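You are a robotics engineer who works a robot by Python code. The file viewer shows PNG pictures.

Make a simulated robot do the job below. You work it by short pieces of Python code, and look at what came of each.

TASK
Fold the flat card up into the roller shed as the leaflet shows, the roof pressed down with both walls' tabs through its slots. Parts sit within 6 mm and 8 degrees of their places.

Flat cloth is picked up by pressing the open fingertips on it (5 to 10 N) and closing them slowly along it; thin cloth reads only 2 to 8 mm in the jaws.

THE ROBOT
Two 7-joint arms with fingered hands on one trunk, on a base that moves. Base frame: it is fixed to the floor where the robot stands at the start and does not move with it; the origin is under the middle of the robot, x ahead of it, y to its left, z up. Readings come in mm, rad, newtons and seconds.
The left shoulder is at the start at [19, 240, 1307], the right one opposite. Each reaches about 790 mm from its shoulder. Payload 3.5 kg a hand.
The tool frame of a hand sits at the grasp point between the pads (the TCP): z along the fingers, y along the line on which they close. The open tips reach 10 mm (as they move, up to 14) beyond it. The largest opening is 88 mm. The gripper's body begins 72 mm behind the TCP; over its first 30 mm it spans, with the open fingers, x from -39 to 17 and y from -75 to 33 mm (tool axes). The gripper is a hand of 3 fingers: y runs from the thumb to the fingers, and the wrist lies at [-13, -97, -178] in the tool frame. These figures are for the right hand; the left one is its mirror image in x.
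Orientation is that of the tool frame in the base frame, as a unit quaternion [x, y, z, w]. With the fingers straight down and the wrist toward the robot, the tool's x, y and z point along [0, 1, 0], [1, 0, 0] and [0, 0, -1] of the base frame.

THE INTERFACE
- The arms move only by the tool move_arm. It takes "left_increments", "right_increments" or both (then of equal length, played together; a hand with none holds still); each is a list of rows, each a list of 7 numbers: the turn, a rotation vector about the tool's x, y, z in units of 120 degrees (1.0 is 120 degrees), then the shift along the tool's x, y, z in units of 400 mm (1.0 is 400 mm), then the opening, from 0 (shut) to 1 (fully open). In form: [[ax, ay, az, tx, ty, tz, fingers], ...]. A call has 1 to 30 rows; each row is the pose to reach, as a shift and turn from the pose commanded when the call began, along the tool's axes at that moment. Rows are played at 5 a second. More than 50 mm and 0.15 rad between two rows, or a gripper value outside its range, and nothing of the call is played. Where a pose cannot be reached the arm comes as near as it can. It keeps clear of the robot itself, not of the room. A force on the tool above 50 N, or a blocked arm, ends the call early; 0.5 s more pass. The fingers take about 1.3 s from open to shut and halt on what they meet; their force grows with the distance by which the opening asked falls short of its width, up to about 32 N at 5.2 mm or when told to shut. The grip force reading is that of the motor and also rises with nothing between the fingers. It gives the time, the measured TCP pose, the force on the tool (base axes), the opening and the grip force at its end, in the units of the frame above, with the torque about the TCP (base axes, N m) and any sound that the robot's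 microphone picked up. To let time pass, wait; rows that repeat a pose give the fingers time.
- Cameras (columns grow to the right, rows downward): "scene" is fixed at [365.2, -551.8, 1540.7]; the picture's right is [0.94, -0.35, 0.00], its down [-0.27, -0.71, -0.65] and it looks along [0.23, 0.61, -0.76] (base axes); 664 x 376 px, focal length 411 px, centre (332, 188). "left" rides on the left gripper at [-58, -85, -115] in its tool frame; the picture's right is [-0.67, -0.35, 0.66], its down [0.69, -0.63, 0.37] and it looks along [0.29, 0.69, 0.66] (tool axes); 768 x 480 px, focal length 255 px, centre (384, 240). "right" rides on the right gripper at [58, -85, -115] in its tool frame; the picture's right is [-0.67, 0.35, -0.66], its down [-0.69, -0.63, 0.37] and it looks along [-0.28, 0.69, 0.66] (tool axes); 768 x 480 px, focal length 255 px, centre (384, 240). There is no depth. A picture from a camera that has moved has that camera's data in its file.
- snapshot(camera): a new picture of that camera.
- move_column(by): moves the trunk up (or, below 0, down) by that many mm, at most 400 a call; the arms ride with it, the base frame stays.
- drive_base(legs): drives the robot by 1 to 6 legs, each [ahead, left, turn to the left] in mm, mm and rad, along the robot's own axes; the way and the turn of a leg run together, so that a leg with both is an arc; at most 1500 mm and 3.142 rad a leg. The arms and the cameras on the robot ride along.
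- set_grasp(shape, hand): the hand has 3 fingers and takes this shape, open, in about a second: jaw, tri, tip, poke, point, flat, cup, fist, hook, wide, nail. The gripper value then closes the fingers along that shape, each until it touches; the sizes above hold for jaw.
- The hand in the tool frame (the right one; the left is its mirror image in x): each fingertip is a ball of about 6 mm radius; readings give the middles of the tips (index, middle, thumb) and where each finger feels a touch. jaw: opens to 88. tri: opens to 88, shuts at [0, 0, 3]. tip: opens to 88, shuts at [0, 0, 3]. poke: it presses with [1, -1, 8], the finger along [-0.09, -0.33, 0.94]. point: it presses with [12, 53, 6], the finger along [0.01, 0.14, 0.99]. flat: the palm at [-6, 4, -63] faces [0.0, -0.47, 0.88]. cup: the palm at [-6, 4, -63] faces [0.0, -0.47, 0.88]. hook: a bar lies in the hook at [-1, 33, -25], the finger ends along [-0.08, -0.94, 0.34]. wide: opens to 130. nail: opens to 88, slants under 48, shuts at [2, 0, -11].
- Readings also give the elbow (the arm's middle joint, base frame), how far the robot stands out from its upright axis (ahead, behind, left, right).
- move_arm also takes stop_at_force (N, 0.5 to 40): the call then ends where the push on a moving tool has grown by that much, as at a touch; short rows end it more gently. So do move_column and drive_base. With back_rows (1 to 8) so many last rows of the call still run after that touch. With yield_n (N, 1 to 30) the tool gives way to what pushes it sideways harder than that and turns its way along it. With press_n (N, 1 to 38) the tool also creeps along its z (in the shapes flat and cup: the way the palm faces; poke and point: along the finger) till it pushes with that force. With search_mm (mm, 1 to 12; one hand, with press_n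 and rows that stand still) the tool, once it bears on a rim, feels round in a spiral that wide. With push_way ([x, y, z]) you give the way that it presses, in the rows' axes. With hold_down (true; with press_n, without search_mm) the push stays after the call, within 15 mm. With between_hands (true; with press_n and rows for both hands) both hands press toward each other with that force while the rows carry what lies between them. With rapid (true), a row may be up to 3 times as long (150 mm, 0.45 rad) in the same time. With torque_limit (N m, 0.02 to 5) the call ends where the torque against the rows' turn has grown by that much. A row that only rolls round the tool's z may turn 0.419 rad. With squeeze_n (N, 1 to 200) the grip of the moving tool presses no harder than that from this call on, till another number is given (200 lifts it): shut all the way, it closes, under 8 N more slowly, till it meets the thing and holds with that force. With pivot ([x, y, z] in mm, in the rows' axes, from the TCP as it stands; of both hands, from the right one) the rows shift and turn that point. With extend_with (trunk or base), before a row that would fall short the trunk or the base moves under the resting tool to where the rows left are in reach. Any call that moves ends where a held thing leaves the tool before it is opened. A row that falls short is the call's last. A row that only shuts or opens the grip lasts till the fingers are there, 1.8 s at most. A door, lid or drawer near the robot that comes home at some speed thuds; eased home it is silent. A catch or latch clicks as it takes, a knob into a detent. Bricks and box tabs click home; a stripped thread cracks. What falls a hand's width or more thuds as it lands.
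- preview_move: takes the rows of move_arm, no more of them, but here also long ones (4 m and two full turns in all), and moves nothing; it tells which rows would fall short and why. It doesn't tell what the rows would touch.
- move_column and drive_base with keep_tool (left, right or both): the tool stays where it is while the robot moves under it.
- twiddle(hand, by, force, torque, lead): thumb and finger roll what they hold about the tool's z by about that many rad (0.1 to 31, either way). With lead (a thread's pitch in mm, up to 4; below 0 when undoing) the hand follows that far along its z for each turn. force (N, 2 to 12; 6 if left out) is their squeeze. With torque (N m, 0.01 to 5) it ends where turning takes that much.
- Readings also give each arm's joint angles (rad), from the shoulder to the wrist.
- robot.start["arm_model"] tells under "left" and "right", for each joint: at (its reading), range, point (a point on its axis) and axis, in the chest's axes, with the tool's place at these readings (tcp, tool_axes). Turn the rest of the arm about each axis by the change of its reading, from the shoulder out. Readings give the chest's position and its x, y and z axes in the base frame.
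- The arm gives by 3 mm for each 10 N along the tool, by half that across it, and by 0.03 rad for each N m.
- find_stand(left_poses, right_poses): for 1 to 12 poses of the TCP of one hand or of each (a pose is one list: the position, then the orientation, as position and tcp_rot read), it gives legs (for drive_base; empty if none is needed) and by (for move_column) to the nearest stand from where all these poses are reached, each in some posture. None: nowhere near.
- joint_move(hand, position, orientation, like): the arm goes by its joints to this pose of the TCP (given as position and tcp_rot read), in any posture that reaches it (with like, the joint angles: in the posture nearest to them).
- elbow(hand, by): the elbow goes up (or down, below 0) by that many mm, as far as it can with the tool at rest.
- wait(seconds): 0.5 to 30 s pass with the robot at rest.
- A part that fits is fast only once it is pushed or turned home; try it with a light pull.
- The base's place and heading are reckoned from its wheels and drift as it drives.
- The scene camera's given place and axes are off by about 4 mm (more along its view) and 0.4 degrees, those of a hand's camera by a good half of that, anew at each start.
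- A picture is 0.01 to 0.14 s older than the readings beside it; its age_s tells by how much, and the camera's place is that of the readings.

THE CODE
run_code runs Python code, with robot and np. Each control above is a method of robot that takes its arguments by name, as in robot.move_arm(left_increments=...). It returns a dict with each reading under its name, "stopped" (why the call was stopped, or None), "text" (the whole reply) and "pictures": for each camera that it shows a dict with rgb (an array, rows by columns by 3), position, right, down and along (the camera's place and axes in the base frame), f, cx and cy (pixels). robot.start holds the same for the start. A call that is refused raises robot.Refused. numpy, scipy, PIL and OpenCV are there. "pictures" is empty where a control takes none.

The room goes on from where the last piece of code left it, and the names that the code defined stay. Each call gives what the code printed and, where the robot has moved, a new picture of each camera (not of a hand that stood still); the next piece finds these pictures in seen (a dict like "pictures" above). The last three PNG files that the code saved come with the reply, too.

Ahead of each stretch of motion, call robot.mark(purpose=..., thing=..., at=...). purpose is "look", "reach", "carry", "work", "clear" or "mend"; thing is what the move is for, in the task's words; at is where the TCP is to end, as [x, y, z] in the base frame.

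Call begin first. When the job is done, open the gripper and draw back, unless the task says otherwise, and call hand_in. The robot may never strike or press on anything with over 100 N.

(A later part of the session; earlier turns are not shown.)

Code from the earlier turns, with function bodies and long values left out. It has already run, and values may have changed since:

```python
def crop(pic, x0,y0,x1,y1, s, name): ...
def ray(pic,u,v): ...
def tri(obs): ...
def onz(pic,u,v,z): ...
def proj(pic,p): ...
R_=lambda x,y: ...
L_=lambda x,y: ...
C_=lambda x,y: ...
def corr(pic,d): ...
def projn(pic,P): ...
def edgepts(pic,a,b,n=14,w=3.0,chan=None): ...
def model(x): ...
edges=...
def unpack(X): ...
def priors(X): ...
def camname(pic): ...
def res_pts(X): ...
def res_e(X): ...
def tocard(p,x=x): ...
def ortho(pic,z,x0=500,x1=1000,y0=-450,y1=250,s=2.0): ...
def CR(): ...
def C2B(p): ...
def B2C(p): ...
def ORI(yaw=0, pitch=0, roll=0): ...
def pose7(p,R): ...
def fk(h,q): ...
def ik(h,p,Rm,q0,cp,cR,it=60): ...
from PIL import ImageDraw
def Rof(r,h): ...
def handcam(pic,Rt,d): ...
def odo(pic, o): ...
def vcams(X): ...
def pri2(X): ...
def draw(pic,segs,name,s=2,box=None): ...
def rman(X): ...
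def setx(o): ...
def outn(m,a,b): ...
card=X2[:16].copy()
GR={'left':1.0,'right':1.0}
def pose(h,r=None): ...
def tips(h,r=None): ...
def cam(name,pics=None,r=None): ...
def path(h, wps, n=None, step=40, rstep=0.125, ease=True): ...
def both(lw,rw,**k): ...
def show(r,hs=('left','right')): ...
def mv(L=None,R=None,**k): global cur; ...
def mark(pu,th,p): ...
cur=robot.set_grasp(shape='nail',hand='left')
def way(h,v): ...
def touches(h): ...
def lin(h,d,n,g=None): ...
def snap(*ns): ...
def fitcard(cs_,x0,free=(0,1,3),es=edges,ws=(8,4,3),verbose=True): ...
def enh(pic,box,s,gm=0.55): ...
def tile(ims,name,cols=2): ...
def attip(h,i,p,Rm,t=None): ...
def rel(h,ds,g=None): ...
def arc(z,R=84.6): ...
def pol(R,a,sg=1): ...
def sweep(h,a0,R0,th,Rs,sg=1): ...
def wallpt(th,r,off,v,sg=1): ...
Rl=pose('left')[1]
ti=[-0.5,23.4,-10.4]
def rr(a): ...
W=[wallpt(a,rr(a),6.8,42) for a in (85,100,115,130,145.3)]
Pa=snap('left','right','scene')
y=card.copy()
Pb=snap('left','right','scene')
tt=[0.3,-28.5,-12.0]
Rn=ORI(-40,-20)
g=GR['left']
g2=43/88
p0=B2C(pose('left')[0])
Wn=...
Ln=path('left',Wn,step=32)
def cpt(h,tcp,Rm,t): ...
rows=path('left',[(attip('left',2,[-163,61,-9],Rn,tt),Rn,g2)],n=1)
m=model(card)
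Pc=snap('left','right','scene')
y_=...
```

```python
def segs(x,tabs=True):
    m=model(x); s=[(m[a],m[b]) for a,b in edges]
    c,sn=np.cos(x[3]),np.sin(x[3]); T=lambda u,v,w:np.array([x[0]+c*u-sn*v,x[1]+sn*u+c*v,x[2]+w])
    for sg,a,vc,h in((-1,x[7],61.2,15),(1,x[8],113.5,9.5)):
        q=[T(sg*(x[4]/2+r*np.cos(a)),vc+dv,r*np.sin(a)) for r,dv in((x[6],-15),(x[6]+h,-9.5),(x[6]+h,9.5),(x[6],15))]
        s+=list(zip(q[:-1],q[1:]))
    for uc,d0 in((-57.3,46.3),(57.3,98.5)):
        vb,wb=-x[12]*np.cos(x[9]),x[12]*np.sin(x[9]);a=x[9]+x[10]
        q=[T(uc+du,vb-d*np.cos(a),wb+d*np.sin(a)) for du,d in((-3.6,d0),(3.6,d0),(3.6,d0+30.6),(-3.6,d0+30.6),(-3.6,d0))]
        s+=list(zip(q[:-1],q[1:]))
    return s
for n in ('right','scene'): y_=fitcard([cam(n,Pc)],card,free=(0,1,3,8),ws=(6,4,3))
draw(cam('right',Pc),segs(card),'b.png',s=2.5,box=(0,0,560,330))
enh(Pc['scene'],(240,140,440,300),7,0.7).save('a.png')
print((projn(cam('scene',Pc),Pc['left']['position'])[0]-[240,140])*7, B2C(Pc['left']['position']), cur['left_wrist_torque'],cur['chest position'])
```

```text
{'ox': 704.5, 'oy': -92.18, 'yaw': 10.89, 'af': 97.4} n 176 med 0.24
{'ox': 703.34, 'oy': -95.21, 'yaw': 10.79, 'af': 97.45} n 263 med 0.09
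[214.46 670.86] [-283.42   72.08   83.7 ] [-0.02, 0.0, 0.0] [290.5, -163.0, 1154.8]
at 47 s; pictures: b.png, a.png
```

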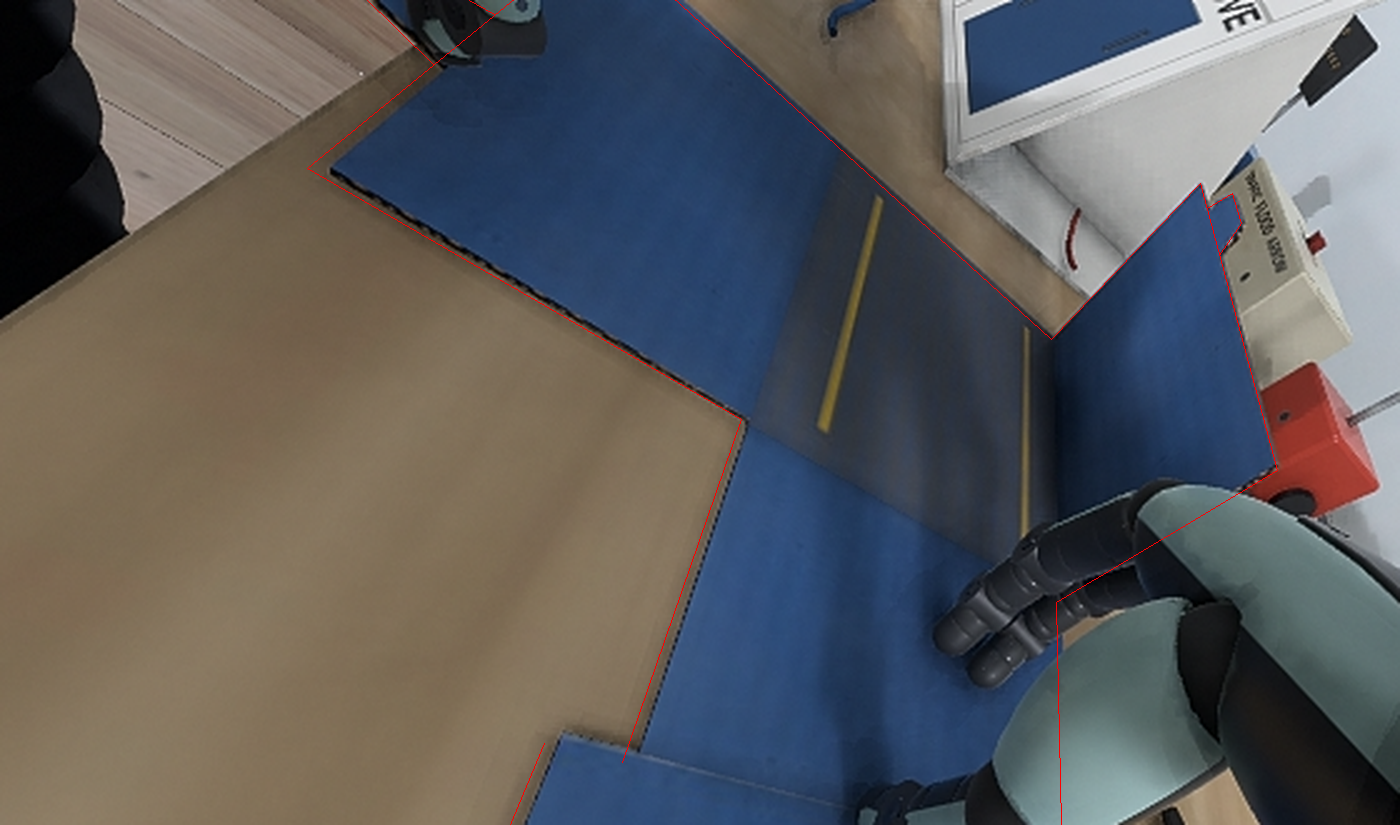

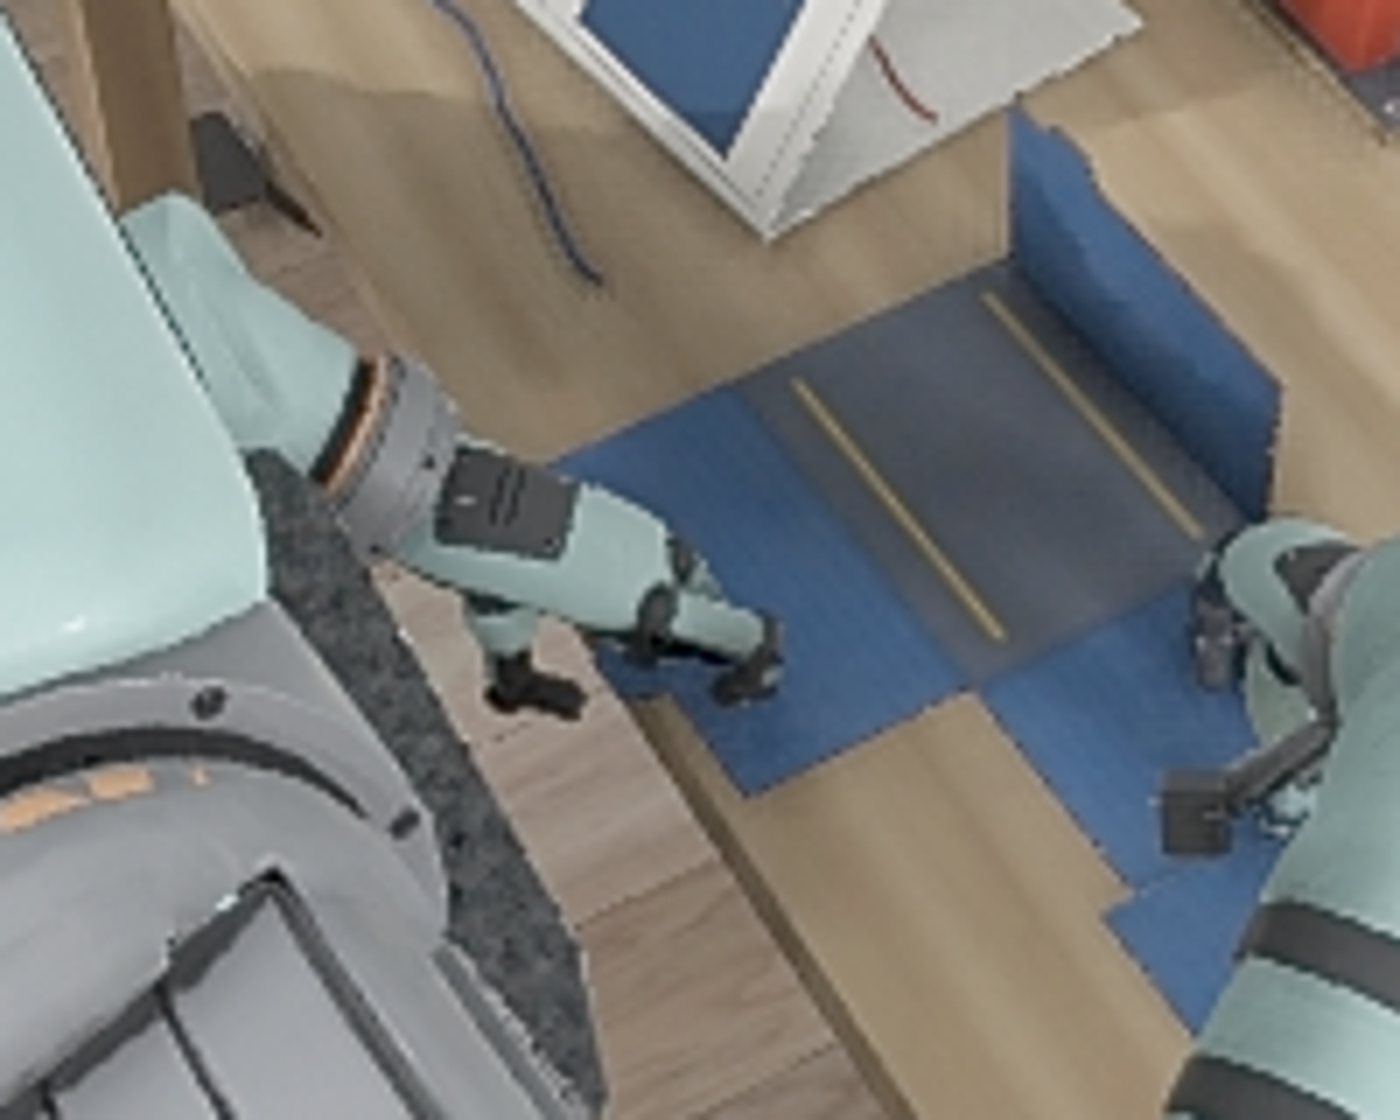

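```python
tt=cur['left_fingertips'][2]; g=GR['left']
def nw(a): return wallpt(a,float(np.interp(a,[10,25,100,130],[97,92,92,89])),float(np.interp(a,[40,90,130],[7,8.3,8.8])),61,-1)
W=[[-174,60,-4],[-168,61,-9],[-163,61,-8],[-162,61,0]]
mark('work','get under the near side wall\'s tab',attip('left',2,W[-1],Rn,tt))
rows=path('left',[(attip('left',2,p,Rn,tt),Rn,g) for p in W+[nw(10),nw(18)]],step=7,ease=False)
mv(L=rows,stop_at_force=6); print(touches('left'))
Pd=snap('right','scene'); y=card.copy(); y[7]=np.radians(18)
y_=fitcard([cam('scene',Pd)],y,free=(0,1,3,7),ws=(6,4,3))
if cur['stopped'] is None and abs(y_[7]-np.radians(18))<0.1:
    mark('work','fold the near side wall up',attip('left',2,nw(127),Rn,tt))
    mv(L=path('left',[(attip('left',2,nw(a),Rn,tt),Rn,g) for a in (30,45,60,75,90,105,118,127)],step=20)); print(touches('left'))
    Pd=snap('left','right','scene'); y[7]=np.radians(127)
    draw(cam('left',Pd),segs(y),'a.png',s=3,box=(280,60,768,480)); draw(cam('right',Pd),segs(y),'b.png',s=3,box=(200,0,600,330)); draw(cam('scene',Pd),segs(y),'c.png',s=8,box=(320,130,460,270))
```

```text
t 50.2 stopped: None {}
left tcp [-126.73   43.88   21.6 ] F [-0.98 -0.32 -0.8 ] w 42.7 gf 0.0 tips [[-111.0, 29.3, 41.0], [-134.5, 58.7, 57.8], [-150.2, 63.0, 22.3]] {'left_touch': [None, None, [0.6, -24.4, -16.5]]}
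  | left_touch: [-, -, [0.6, -24.4, -16.5]]
  | right_still pressing with: 22
  | right_touch: [[8.3, 28.1, 10.3], -, [3.2, -29.7, 10.0]]
  | left joints allow a turn about the tool's z of: [2.618, -0.873]
[None, None, [-148.3, 62.6, 28.7]]
{'ox': 704.22, 'oy': -95.49, 'yaw': 10.48, 'an': 16.07} n 214 med 0.13
t 53.1 stopped: None {}
left tcp [10.49 42.28 74.8 ] F [-0.93 -1.15  1.6 ] w 42.1 gf 0.1 tips [[26.5, 27.8, 94.0], [3.2, 57.3, 111.0], [-13.0, 61.4, 75.7]] {'left_touch': [None, None, [3.4, -23.6, -4.0]]}
  | left_touch: [-, -, [3.4, -23.6, -4.0]]
  | right_still pressing with: 22
  | right_touch: [[8.1, 26.6, 10.7], [-6.9, 25.3, 10.5], [2.6, -30.6, 10.2]]
  | left joints allow a turn about the tool's z of: [0.873, -1.222]
[None, None, [-5.4, 60.0, 70.6]]
at 53 s; pictures: scene, left, a.png, b.png, c.png
```

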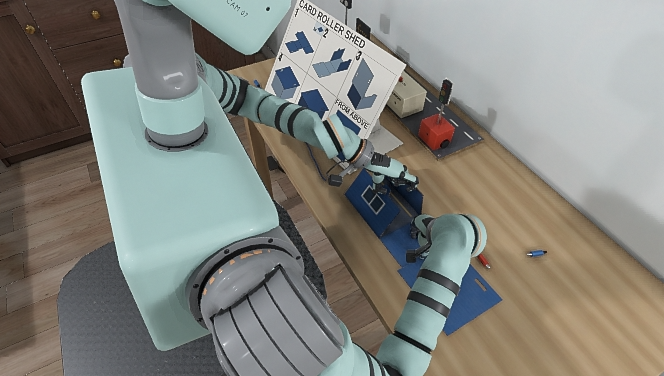

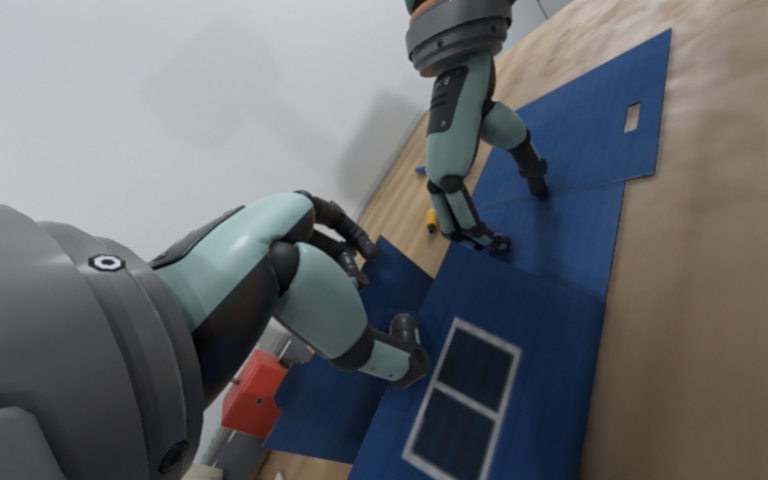

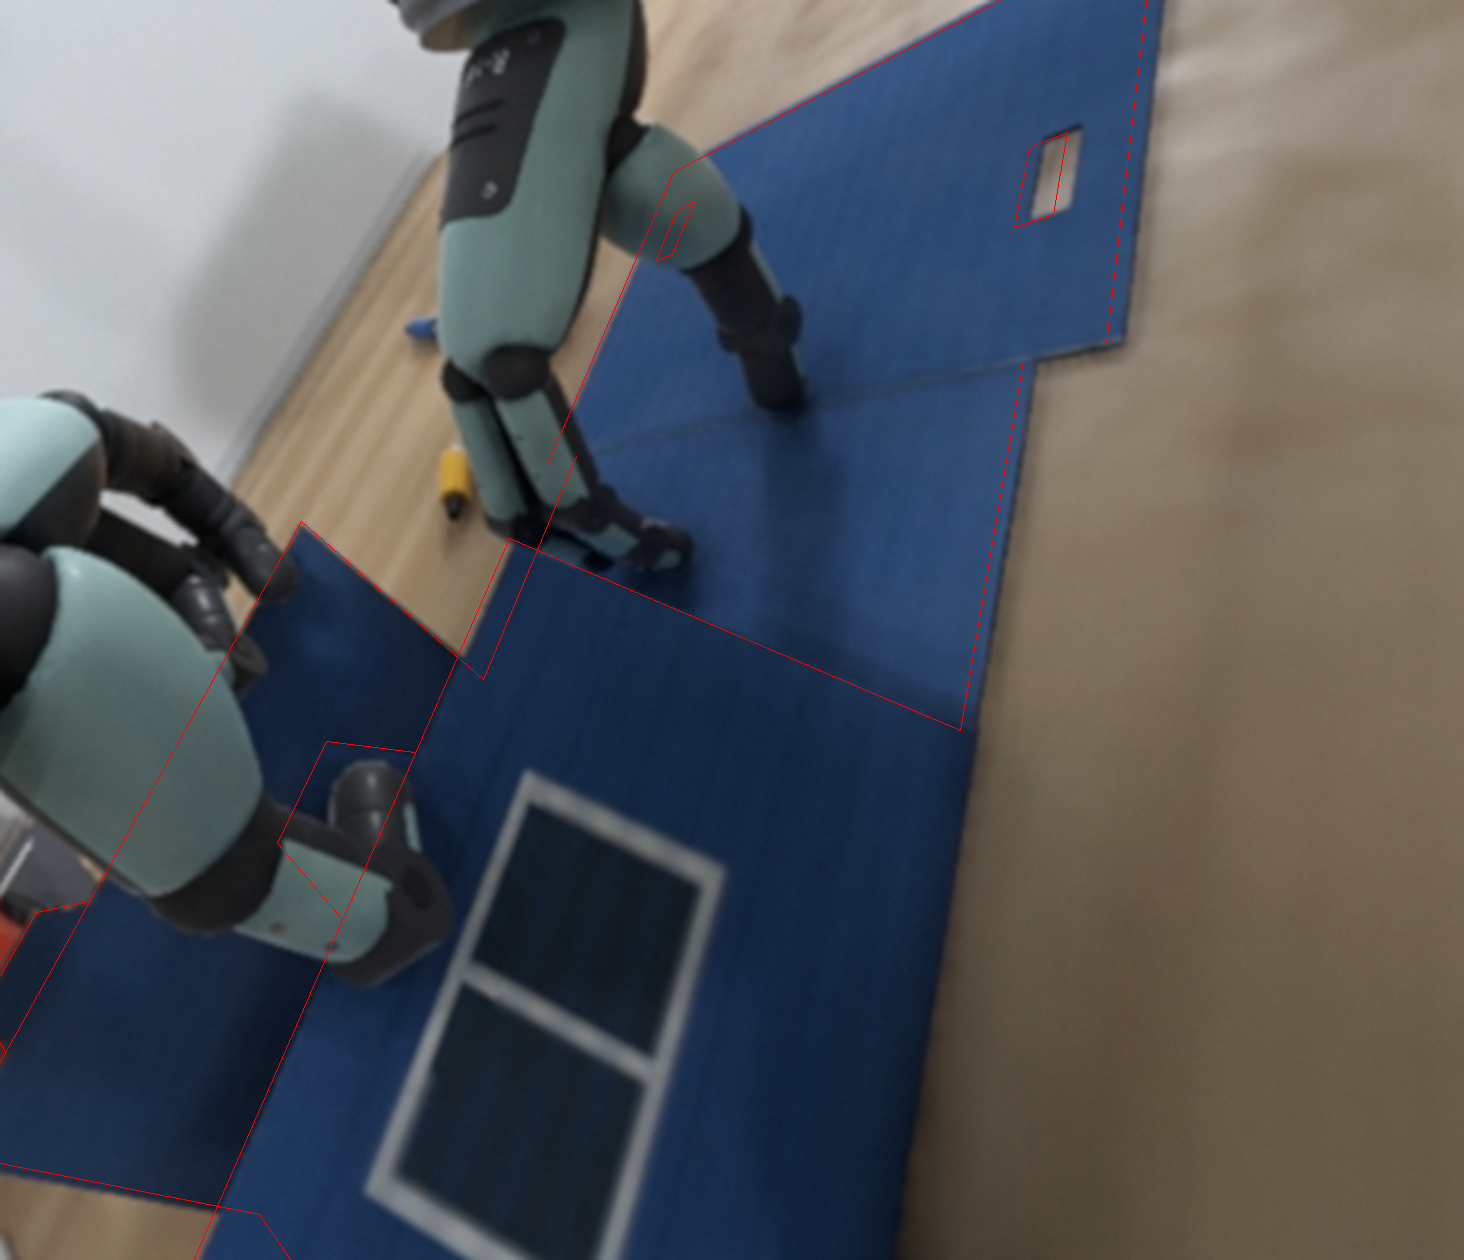

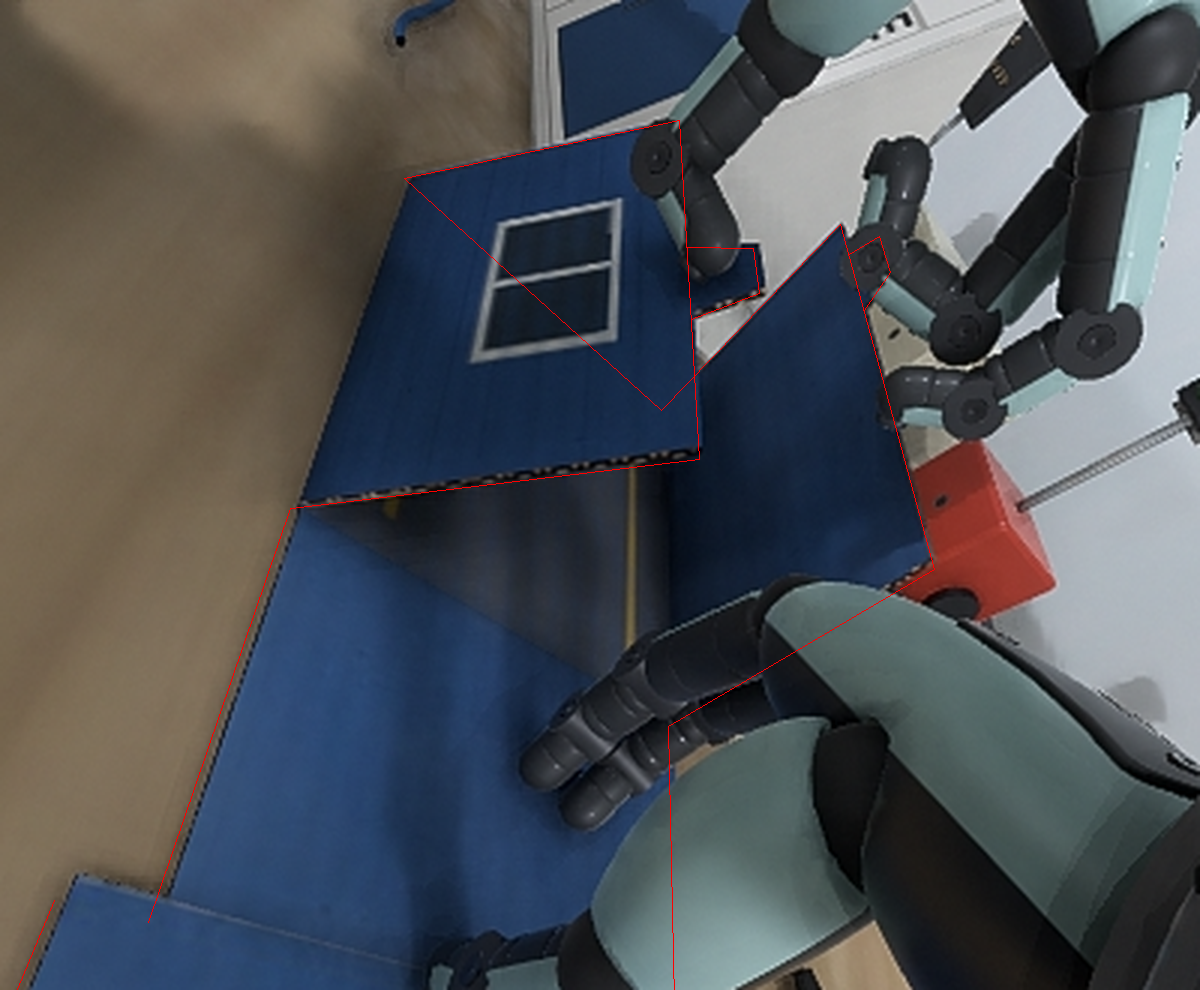

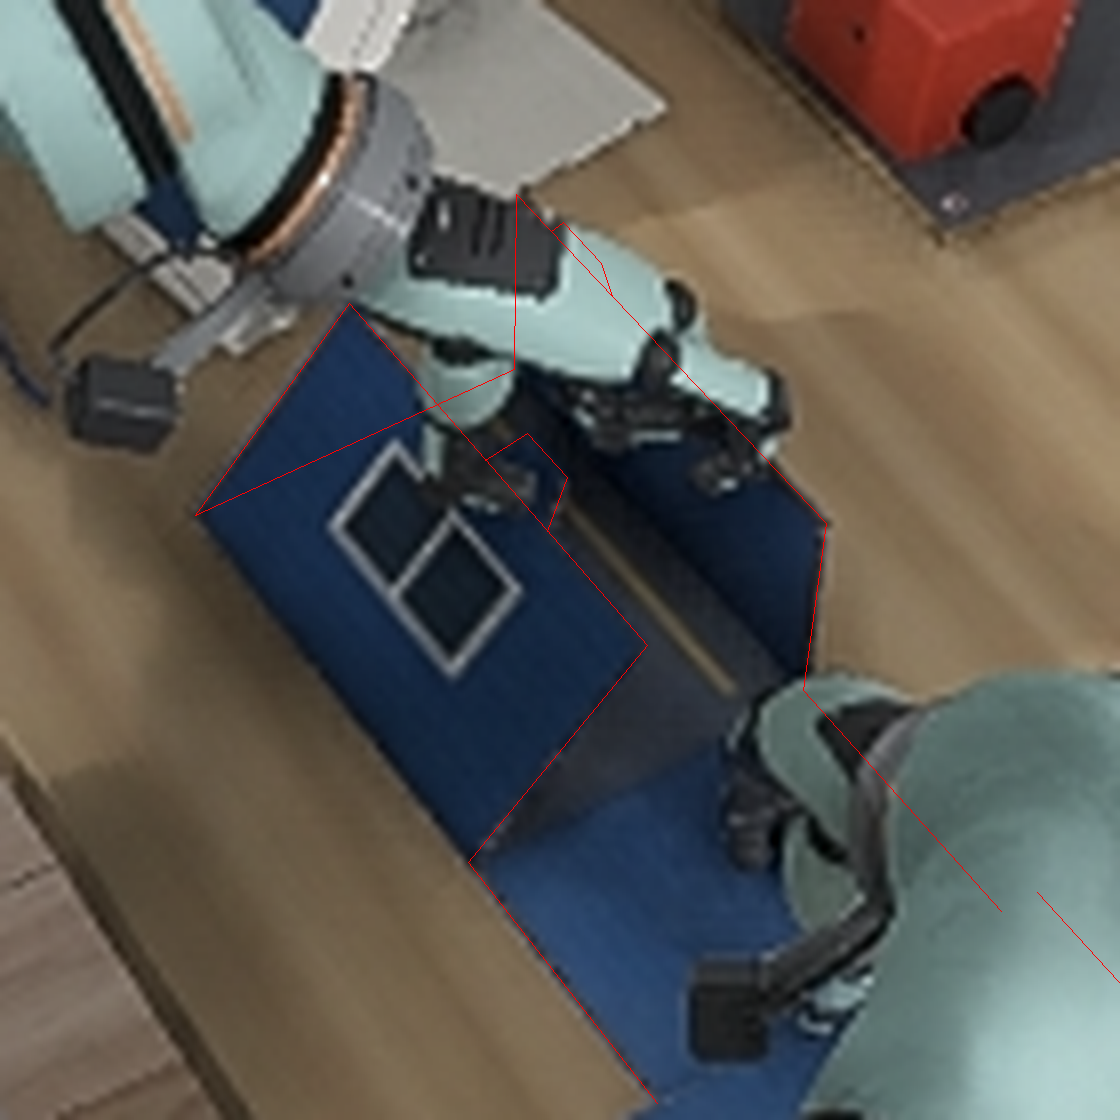

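```python
mark('work','crease the near side wall',attip('left',2,nw(132),Rn,tt))
mv(L=path('left',[(attip('left',2,nw(132),Rn,tt),Rn,g)],n=2),stop_at_force=3); print(touches('left'))
Pd=snap('right','scene'); y[7]=np.radians(132)
draw(cam('right',Pd),segs(y),'a.png',s=5,box=(280,20,520,200))
mark('work','ease the near side wall back',attip('left',2,nw(82),Rn,tt))
mv(L=path('left',[(attip('left',2,nw(a),Rn,tt),Rn,g) for a in (120,105,92,82)],step=14)); print(touches('left'))
Pe=snap('left','right','scene'); y[7]=np.radians(91.5)
draw(cam('right',Pe),segs(y),'b.png',s=3,box=(200,0,600,330)); draw(cam('scene',Pe),segs(y),'c.png',s=8,box=(320,130,460,270))
```

```text
t 54.0 stopped: None {}
left tcp [18.67 42.46 70.7 ] F [-0.23 -0.16 -0.2 ] w 41.8 gf 0.1 tips [[34.4, 27.9, 90.1], [10.9, 57.3, 106.9], [-4.8, 61.6, 71.4]] {'left_touch': [None, None, [3.4, -24.2, -3.9]]}
  | left_touch: [-, -, [3.4, -24.2, -3.9]]
  | right_still pressing with: 22
  | right_touch: [[9.2, 27.3, 10.1], [-6.9, 26.6, 10.4], [4.8, -30.2, 9.7]]
  | left joints allow a turn about the tool's z of: [0.873, -1.222]
[None, None, [2.4, 60.5, 66.0]]
t 56.4 stopped: None {}
left tcp [-57.31  42.26  86.3 ] F [-0.18  0.14  0.2 ] w 43.1 gf 0.0 tips [[-41.5, 27.5, 105.5], [-64.7, 57.1, 122.6], [-81.5, 62.4, 87.7]] {}
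  | right_still pressing with: 22
  | right_touch: [[8.0, 26.7, 10.0], [-7.7, 24.1, 9.8], [3.6, -30.0, 9.6]]
  | left joints allow a turn about the tool's z of: [1.222, -1.222]
None
at 56 s; pictures: scene, left, a.png, b.png, c.png
```

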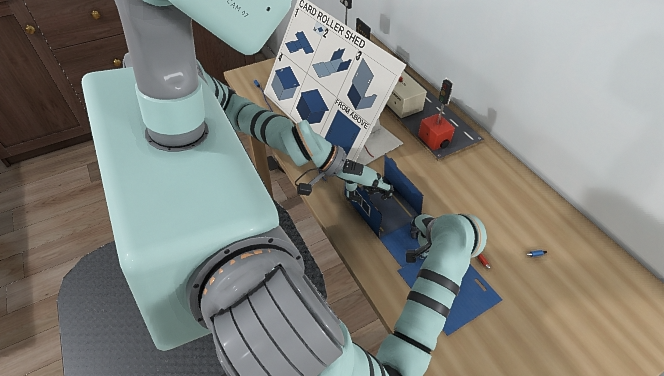

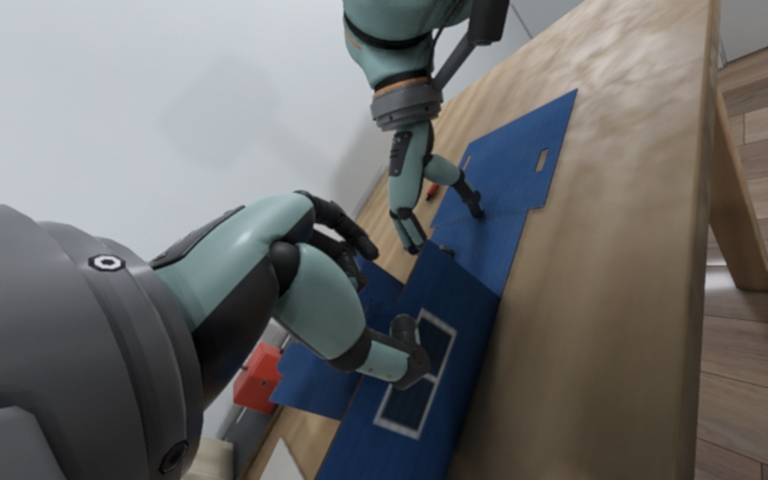

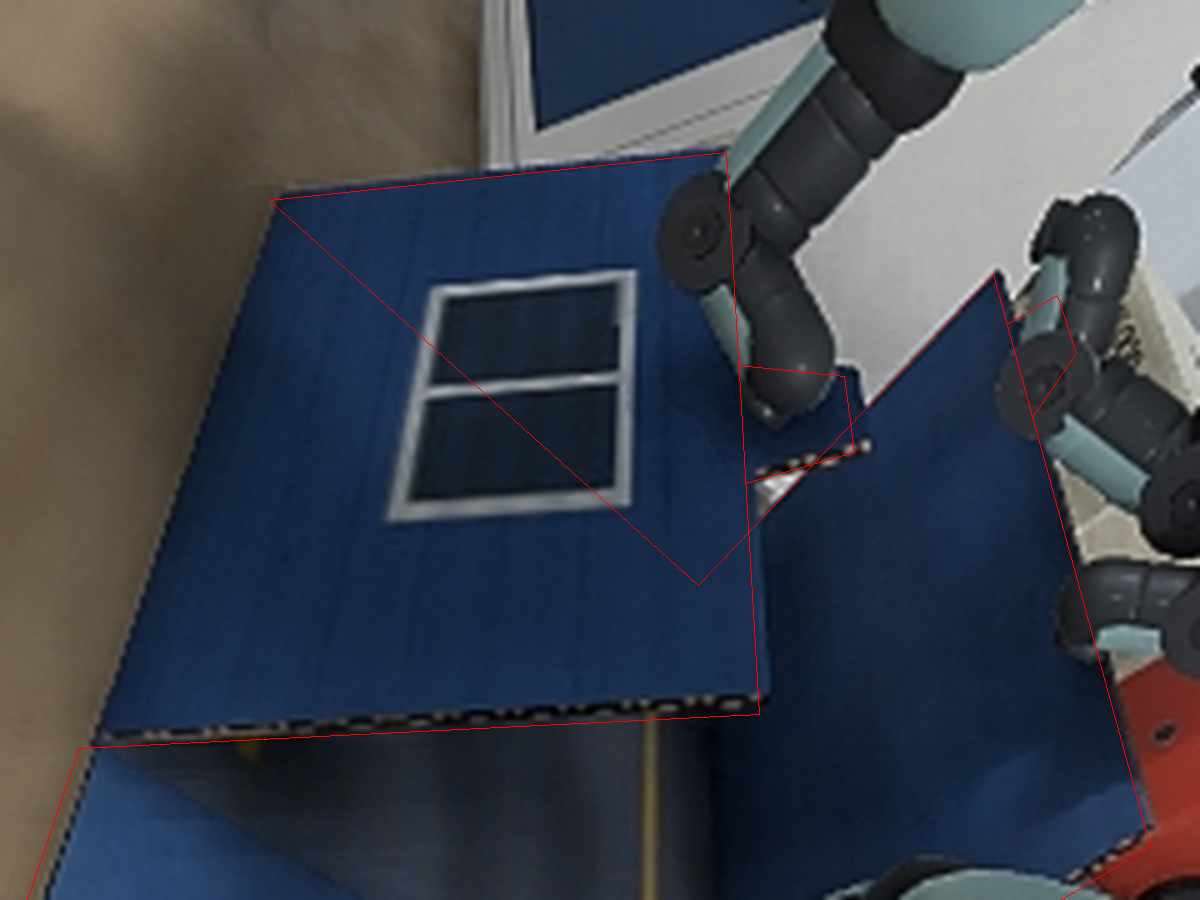

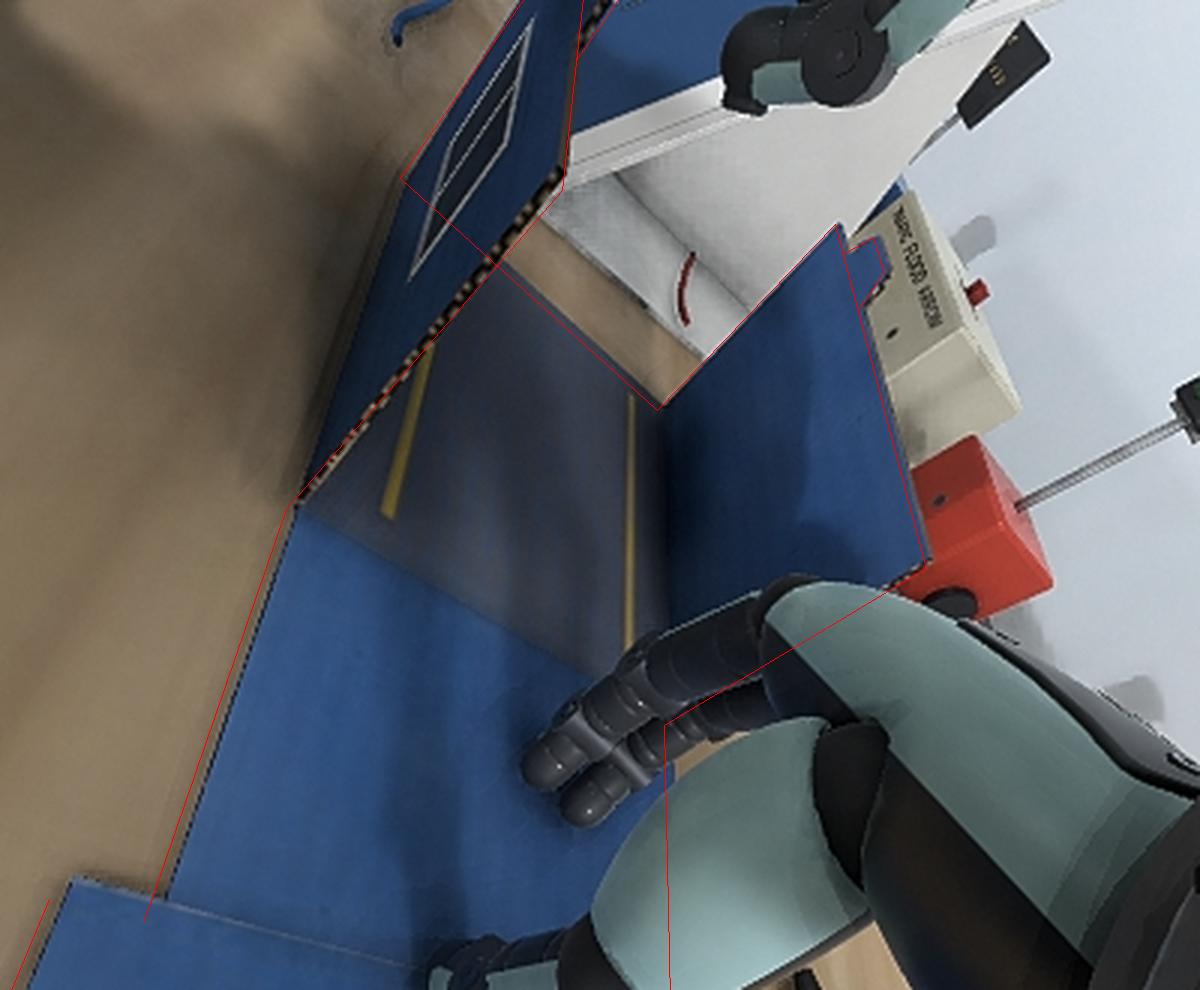

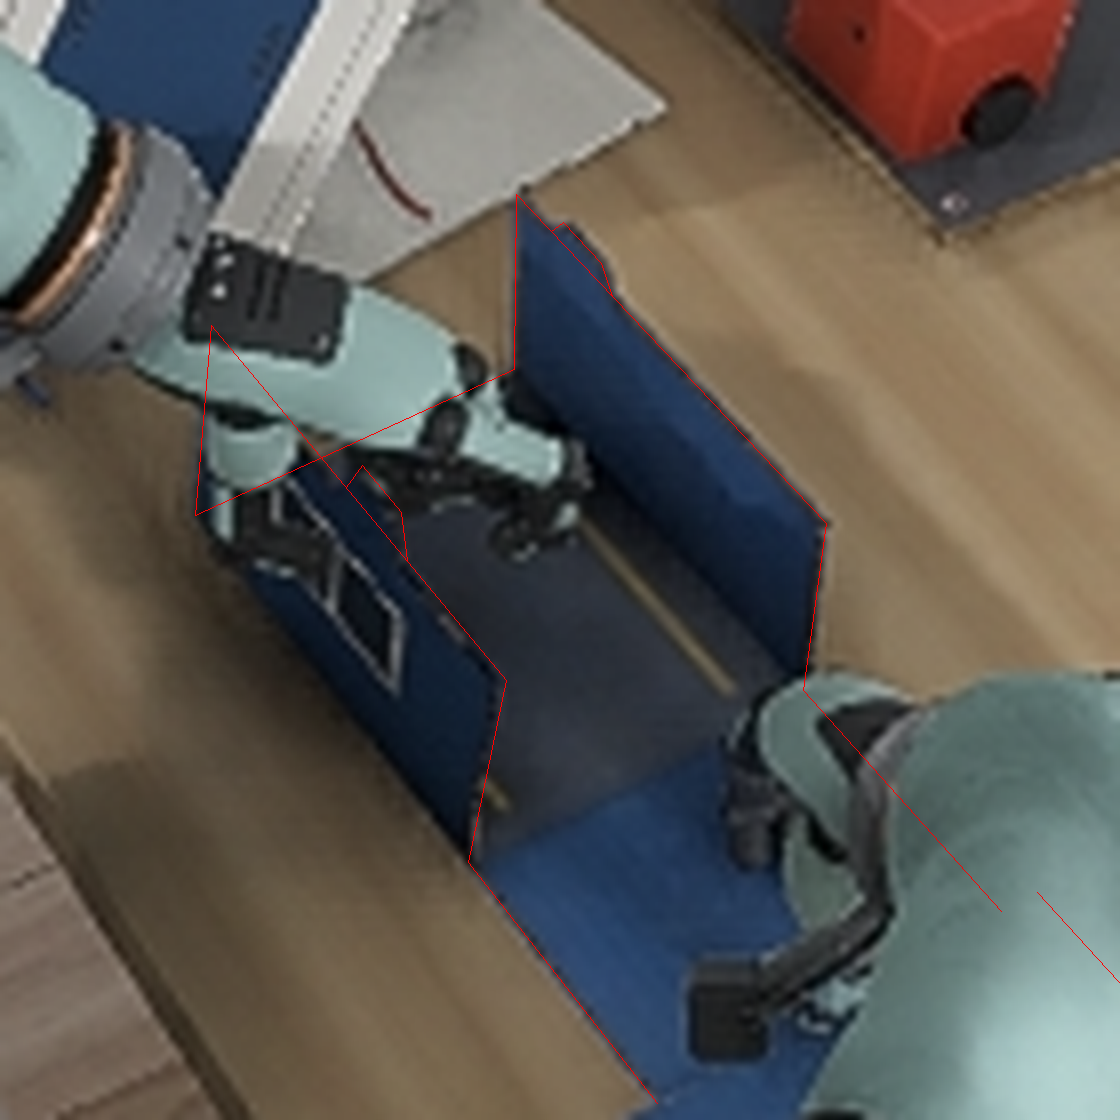

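```python
re_=cur
def grid(pic,box,s,name,gm=0.7):
    im=enh(pic,box,s,gm); d=ImageDraw.Draw(im)
    for X_ in range((box[0]//20+1)*20,box[2],20): d.line([((X_-box[0])*s,0),((X_-box[0])*s,8)],fill='red'); d.text(((X_-box[0])*s+2,8),str(X_),fill='red')
    for Y_ in range((box[1]//20+1)*20,box[3],20): d.line([(0,(Y_-box[1])*s),(8,(Y_-box[1])*s)],fill='red'); d.text((10,(Y_-box[1])*s-5),str(Y_),fill='red')
    im.save(name)
grid(Pe['right'],(280,0,420,190),8,'a.png'); grid(Pe['right'],(400,60,530,240),8,'b.png'); grid(Pe['left'],(260,200,560,480),5,'c.png')
```

```text
at 56 s; pictures: a.png, b.png, c.png
```

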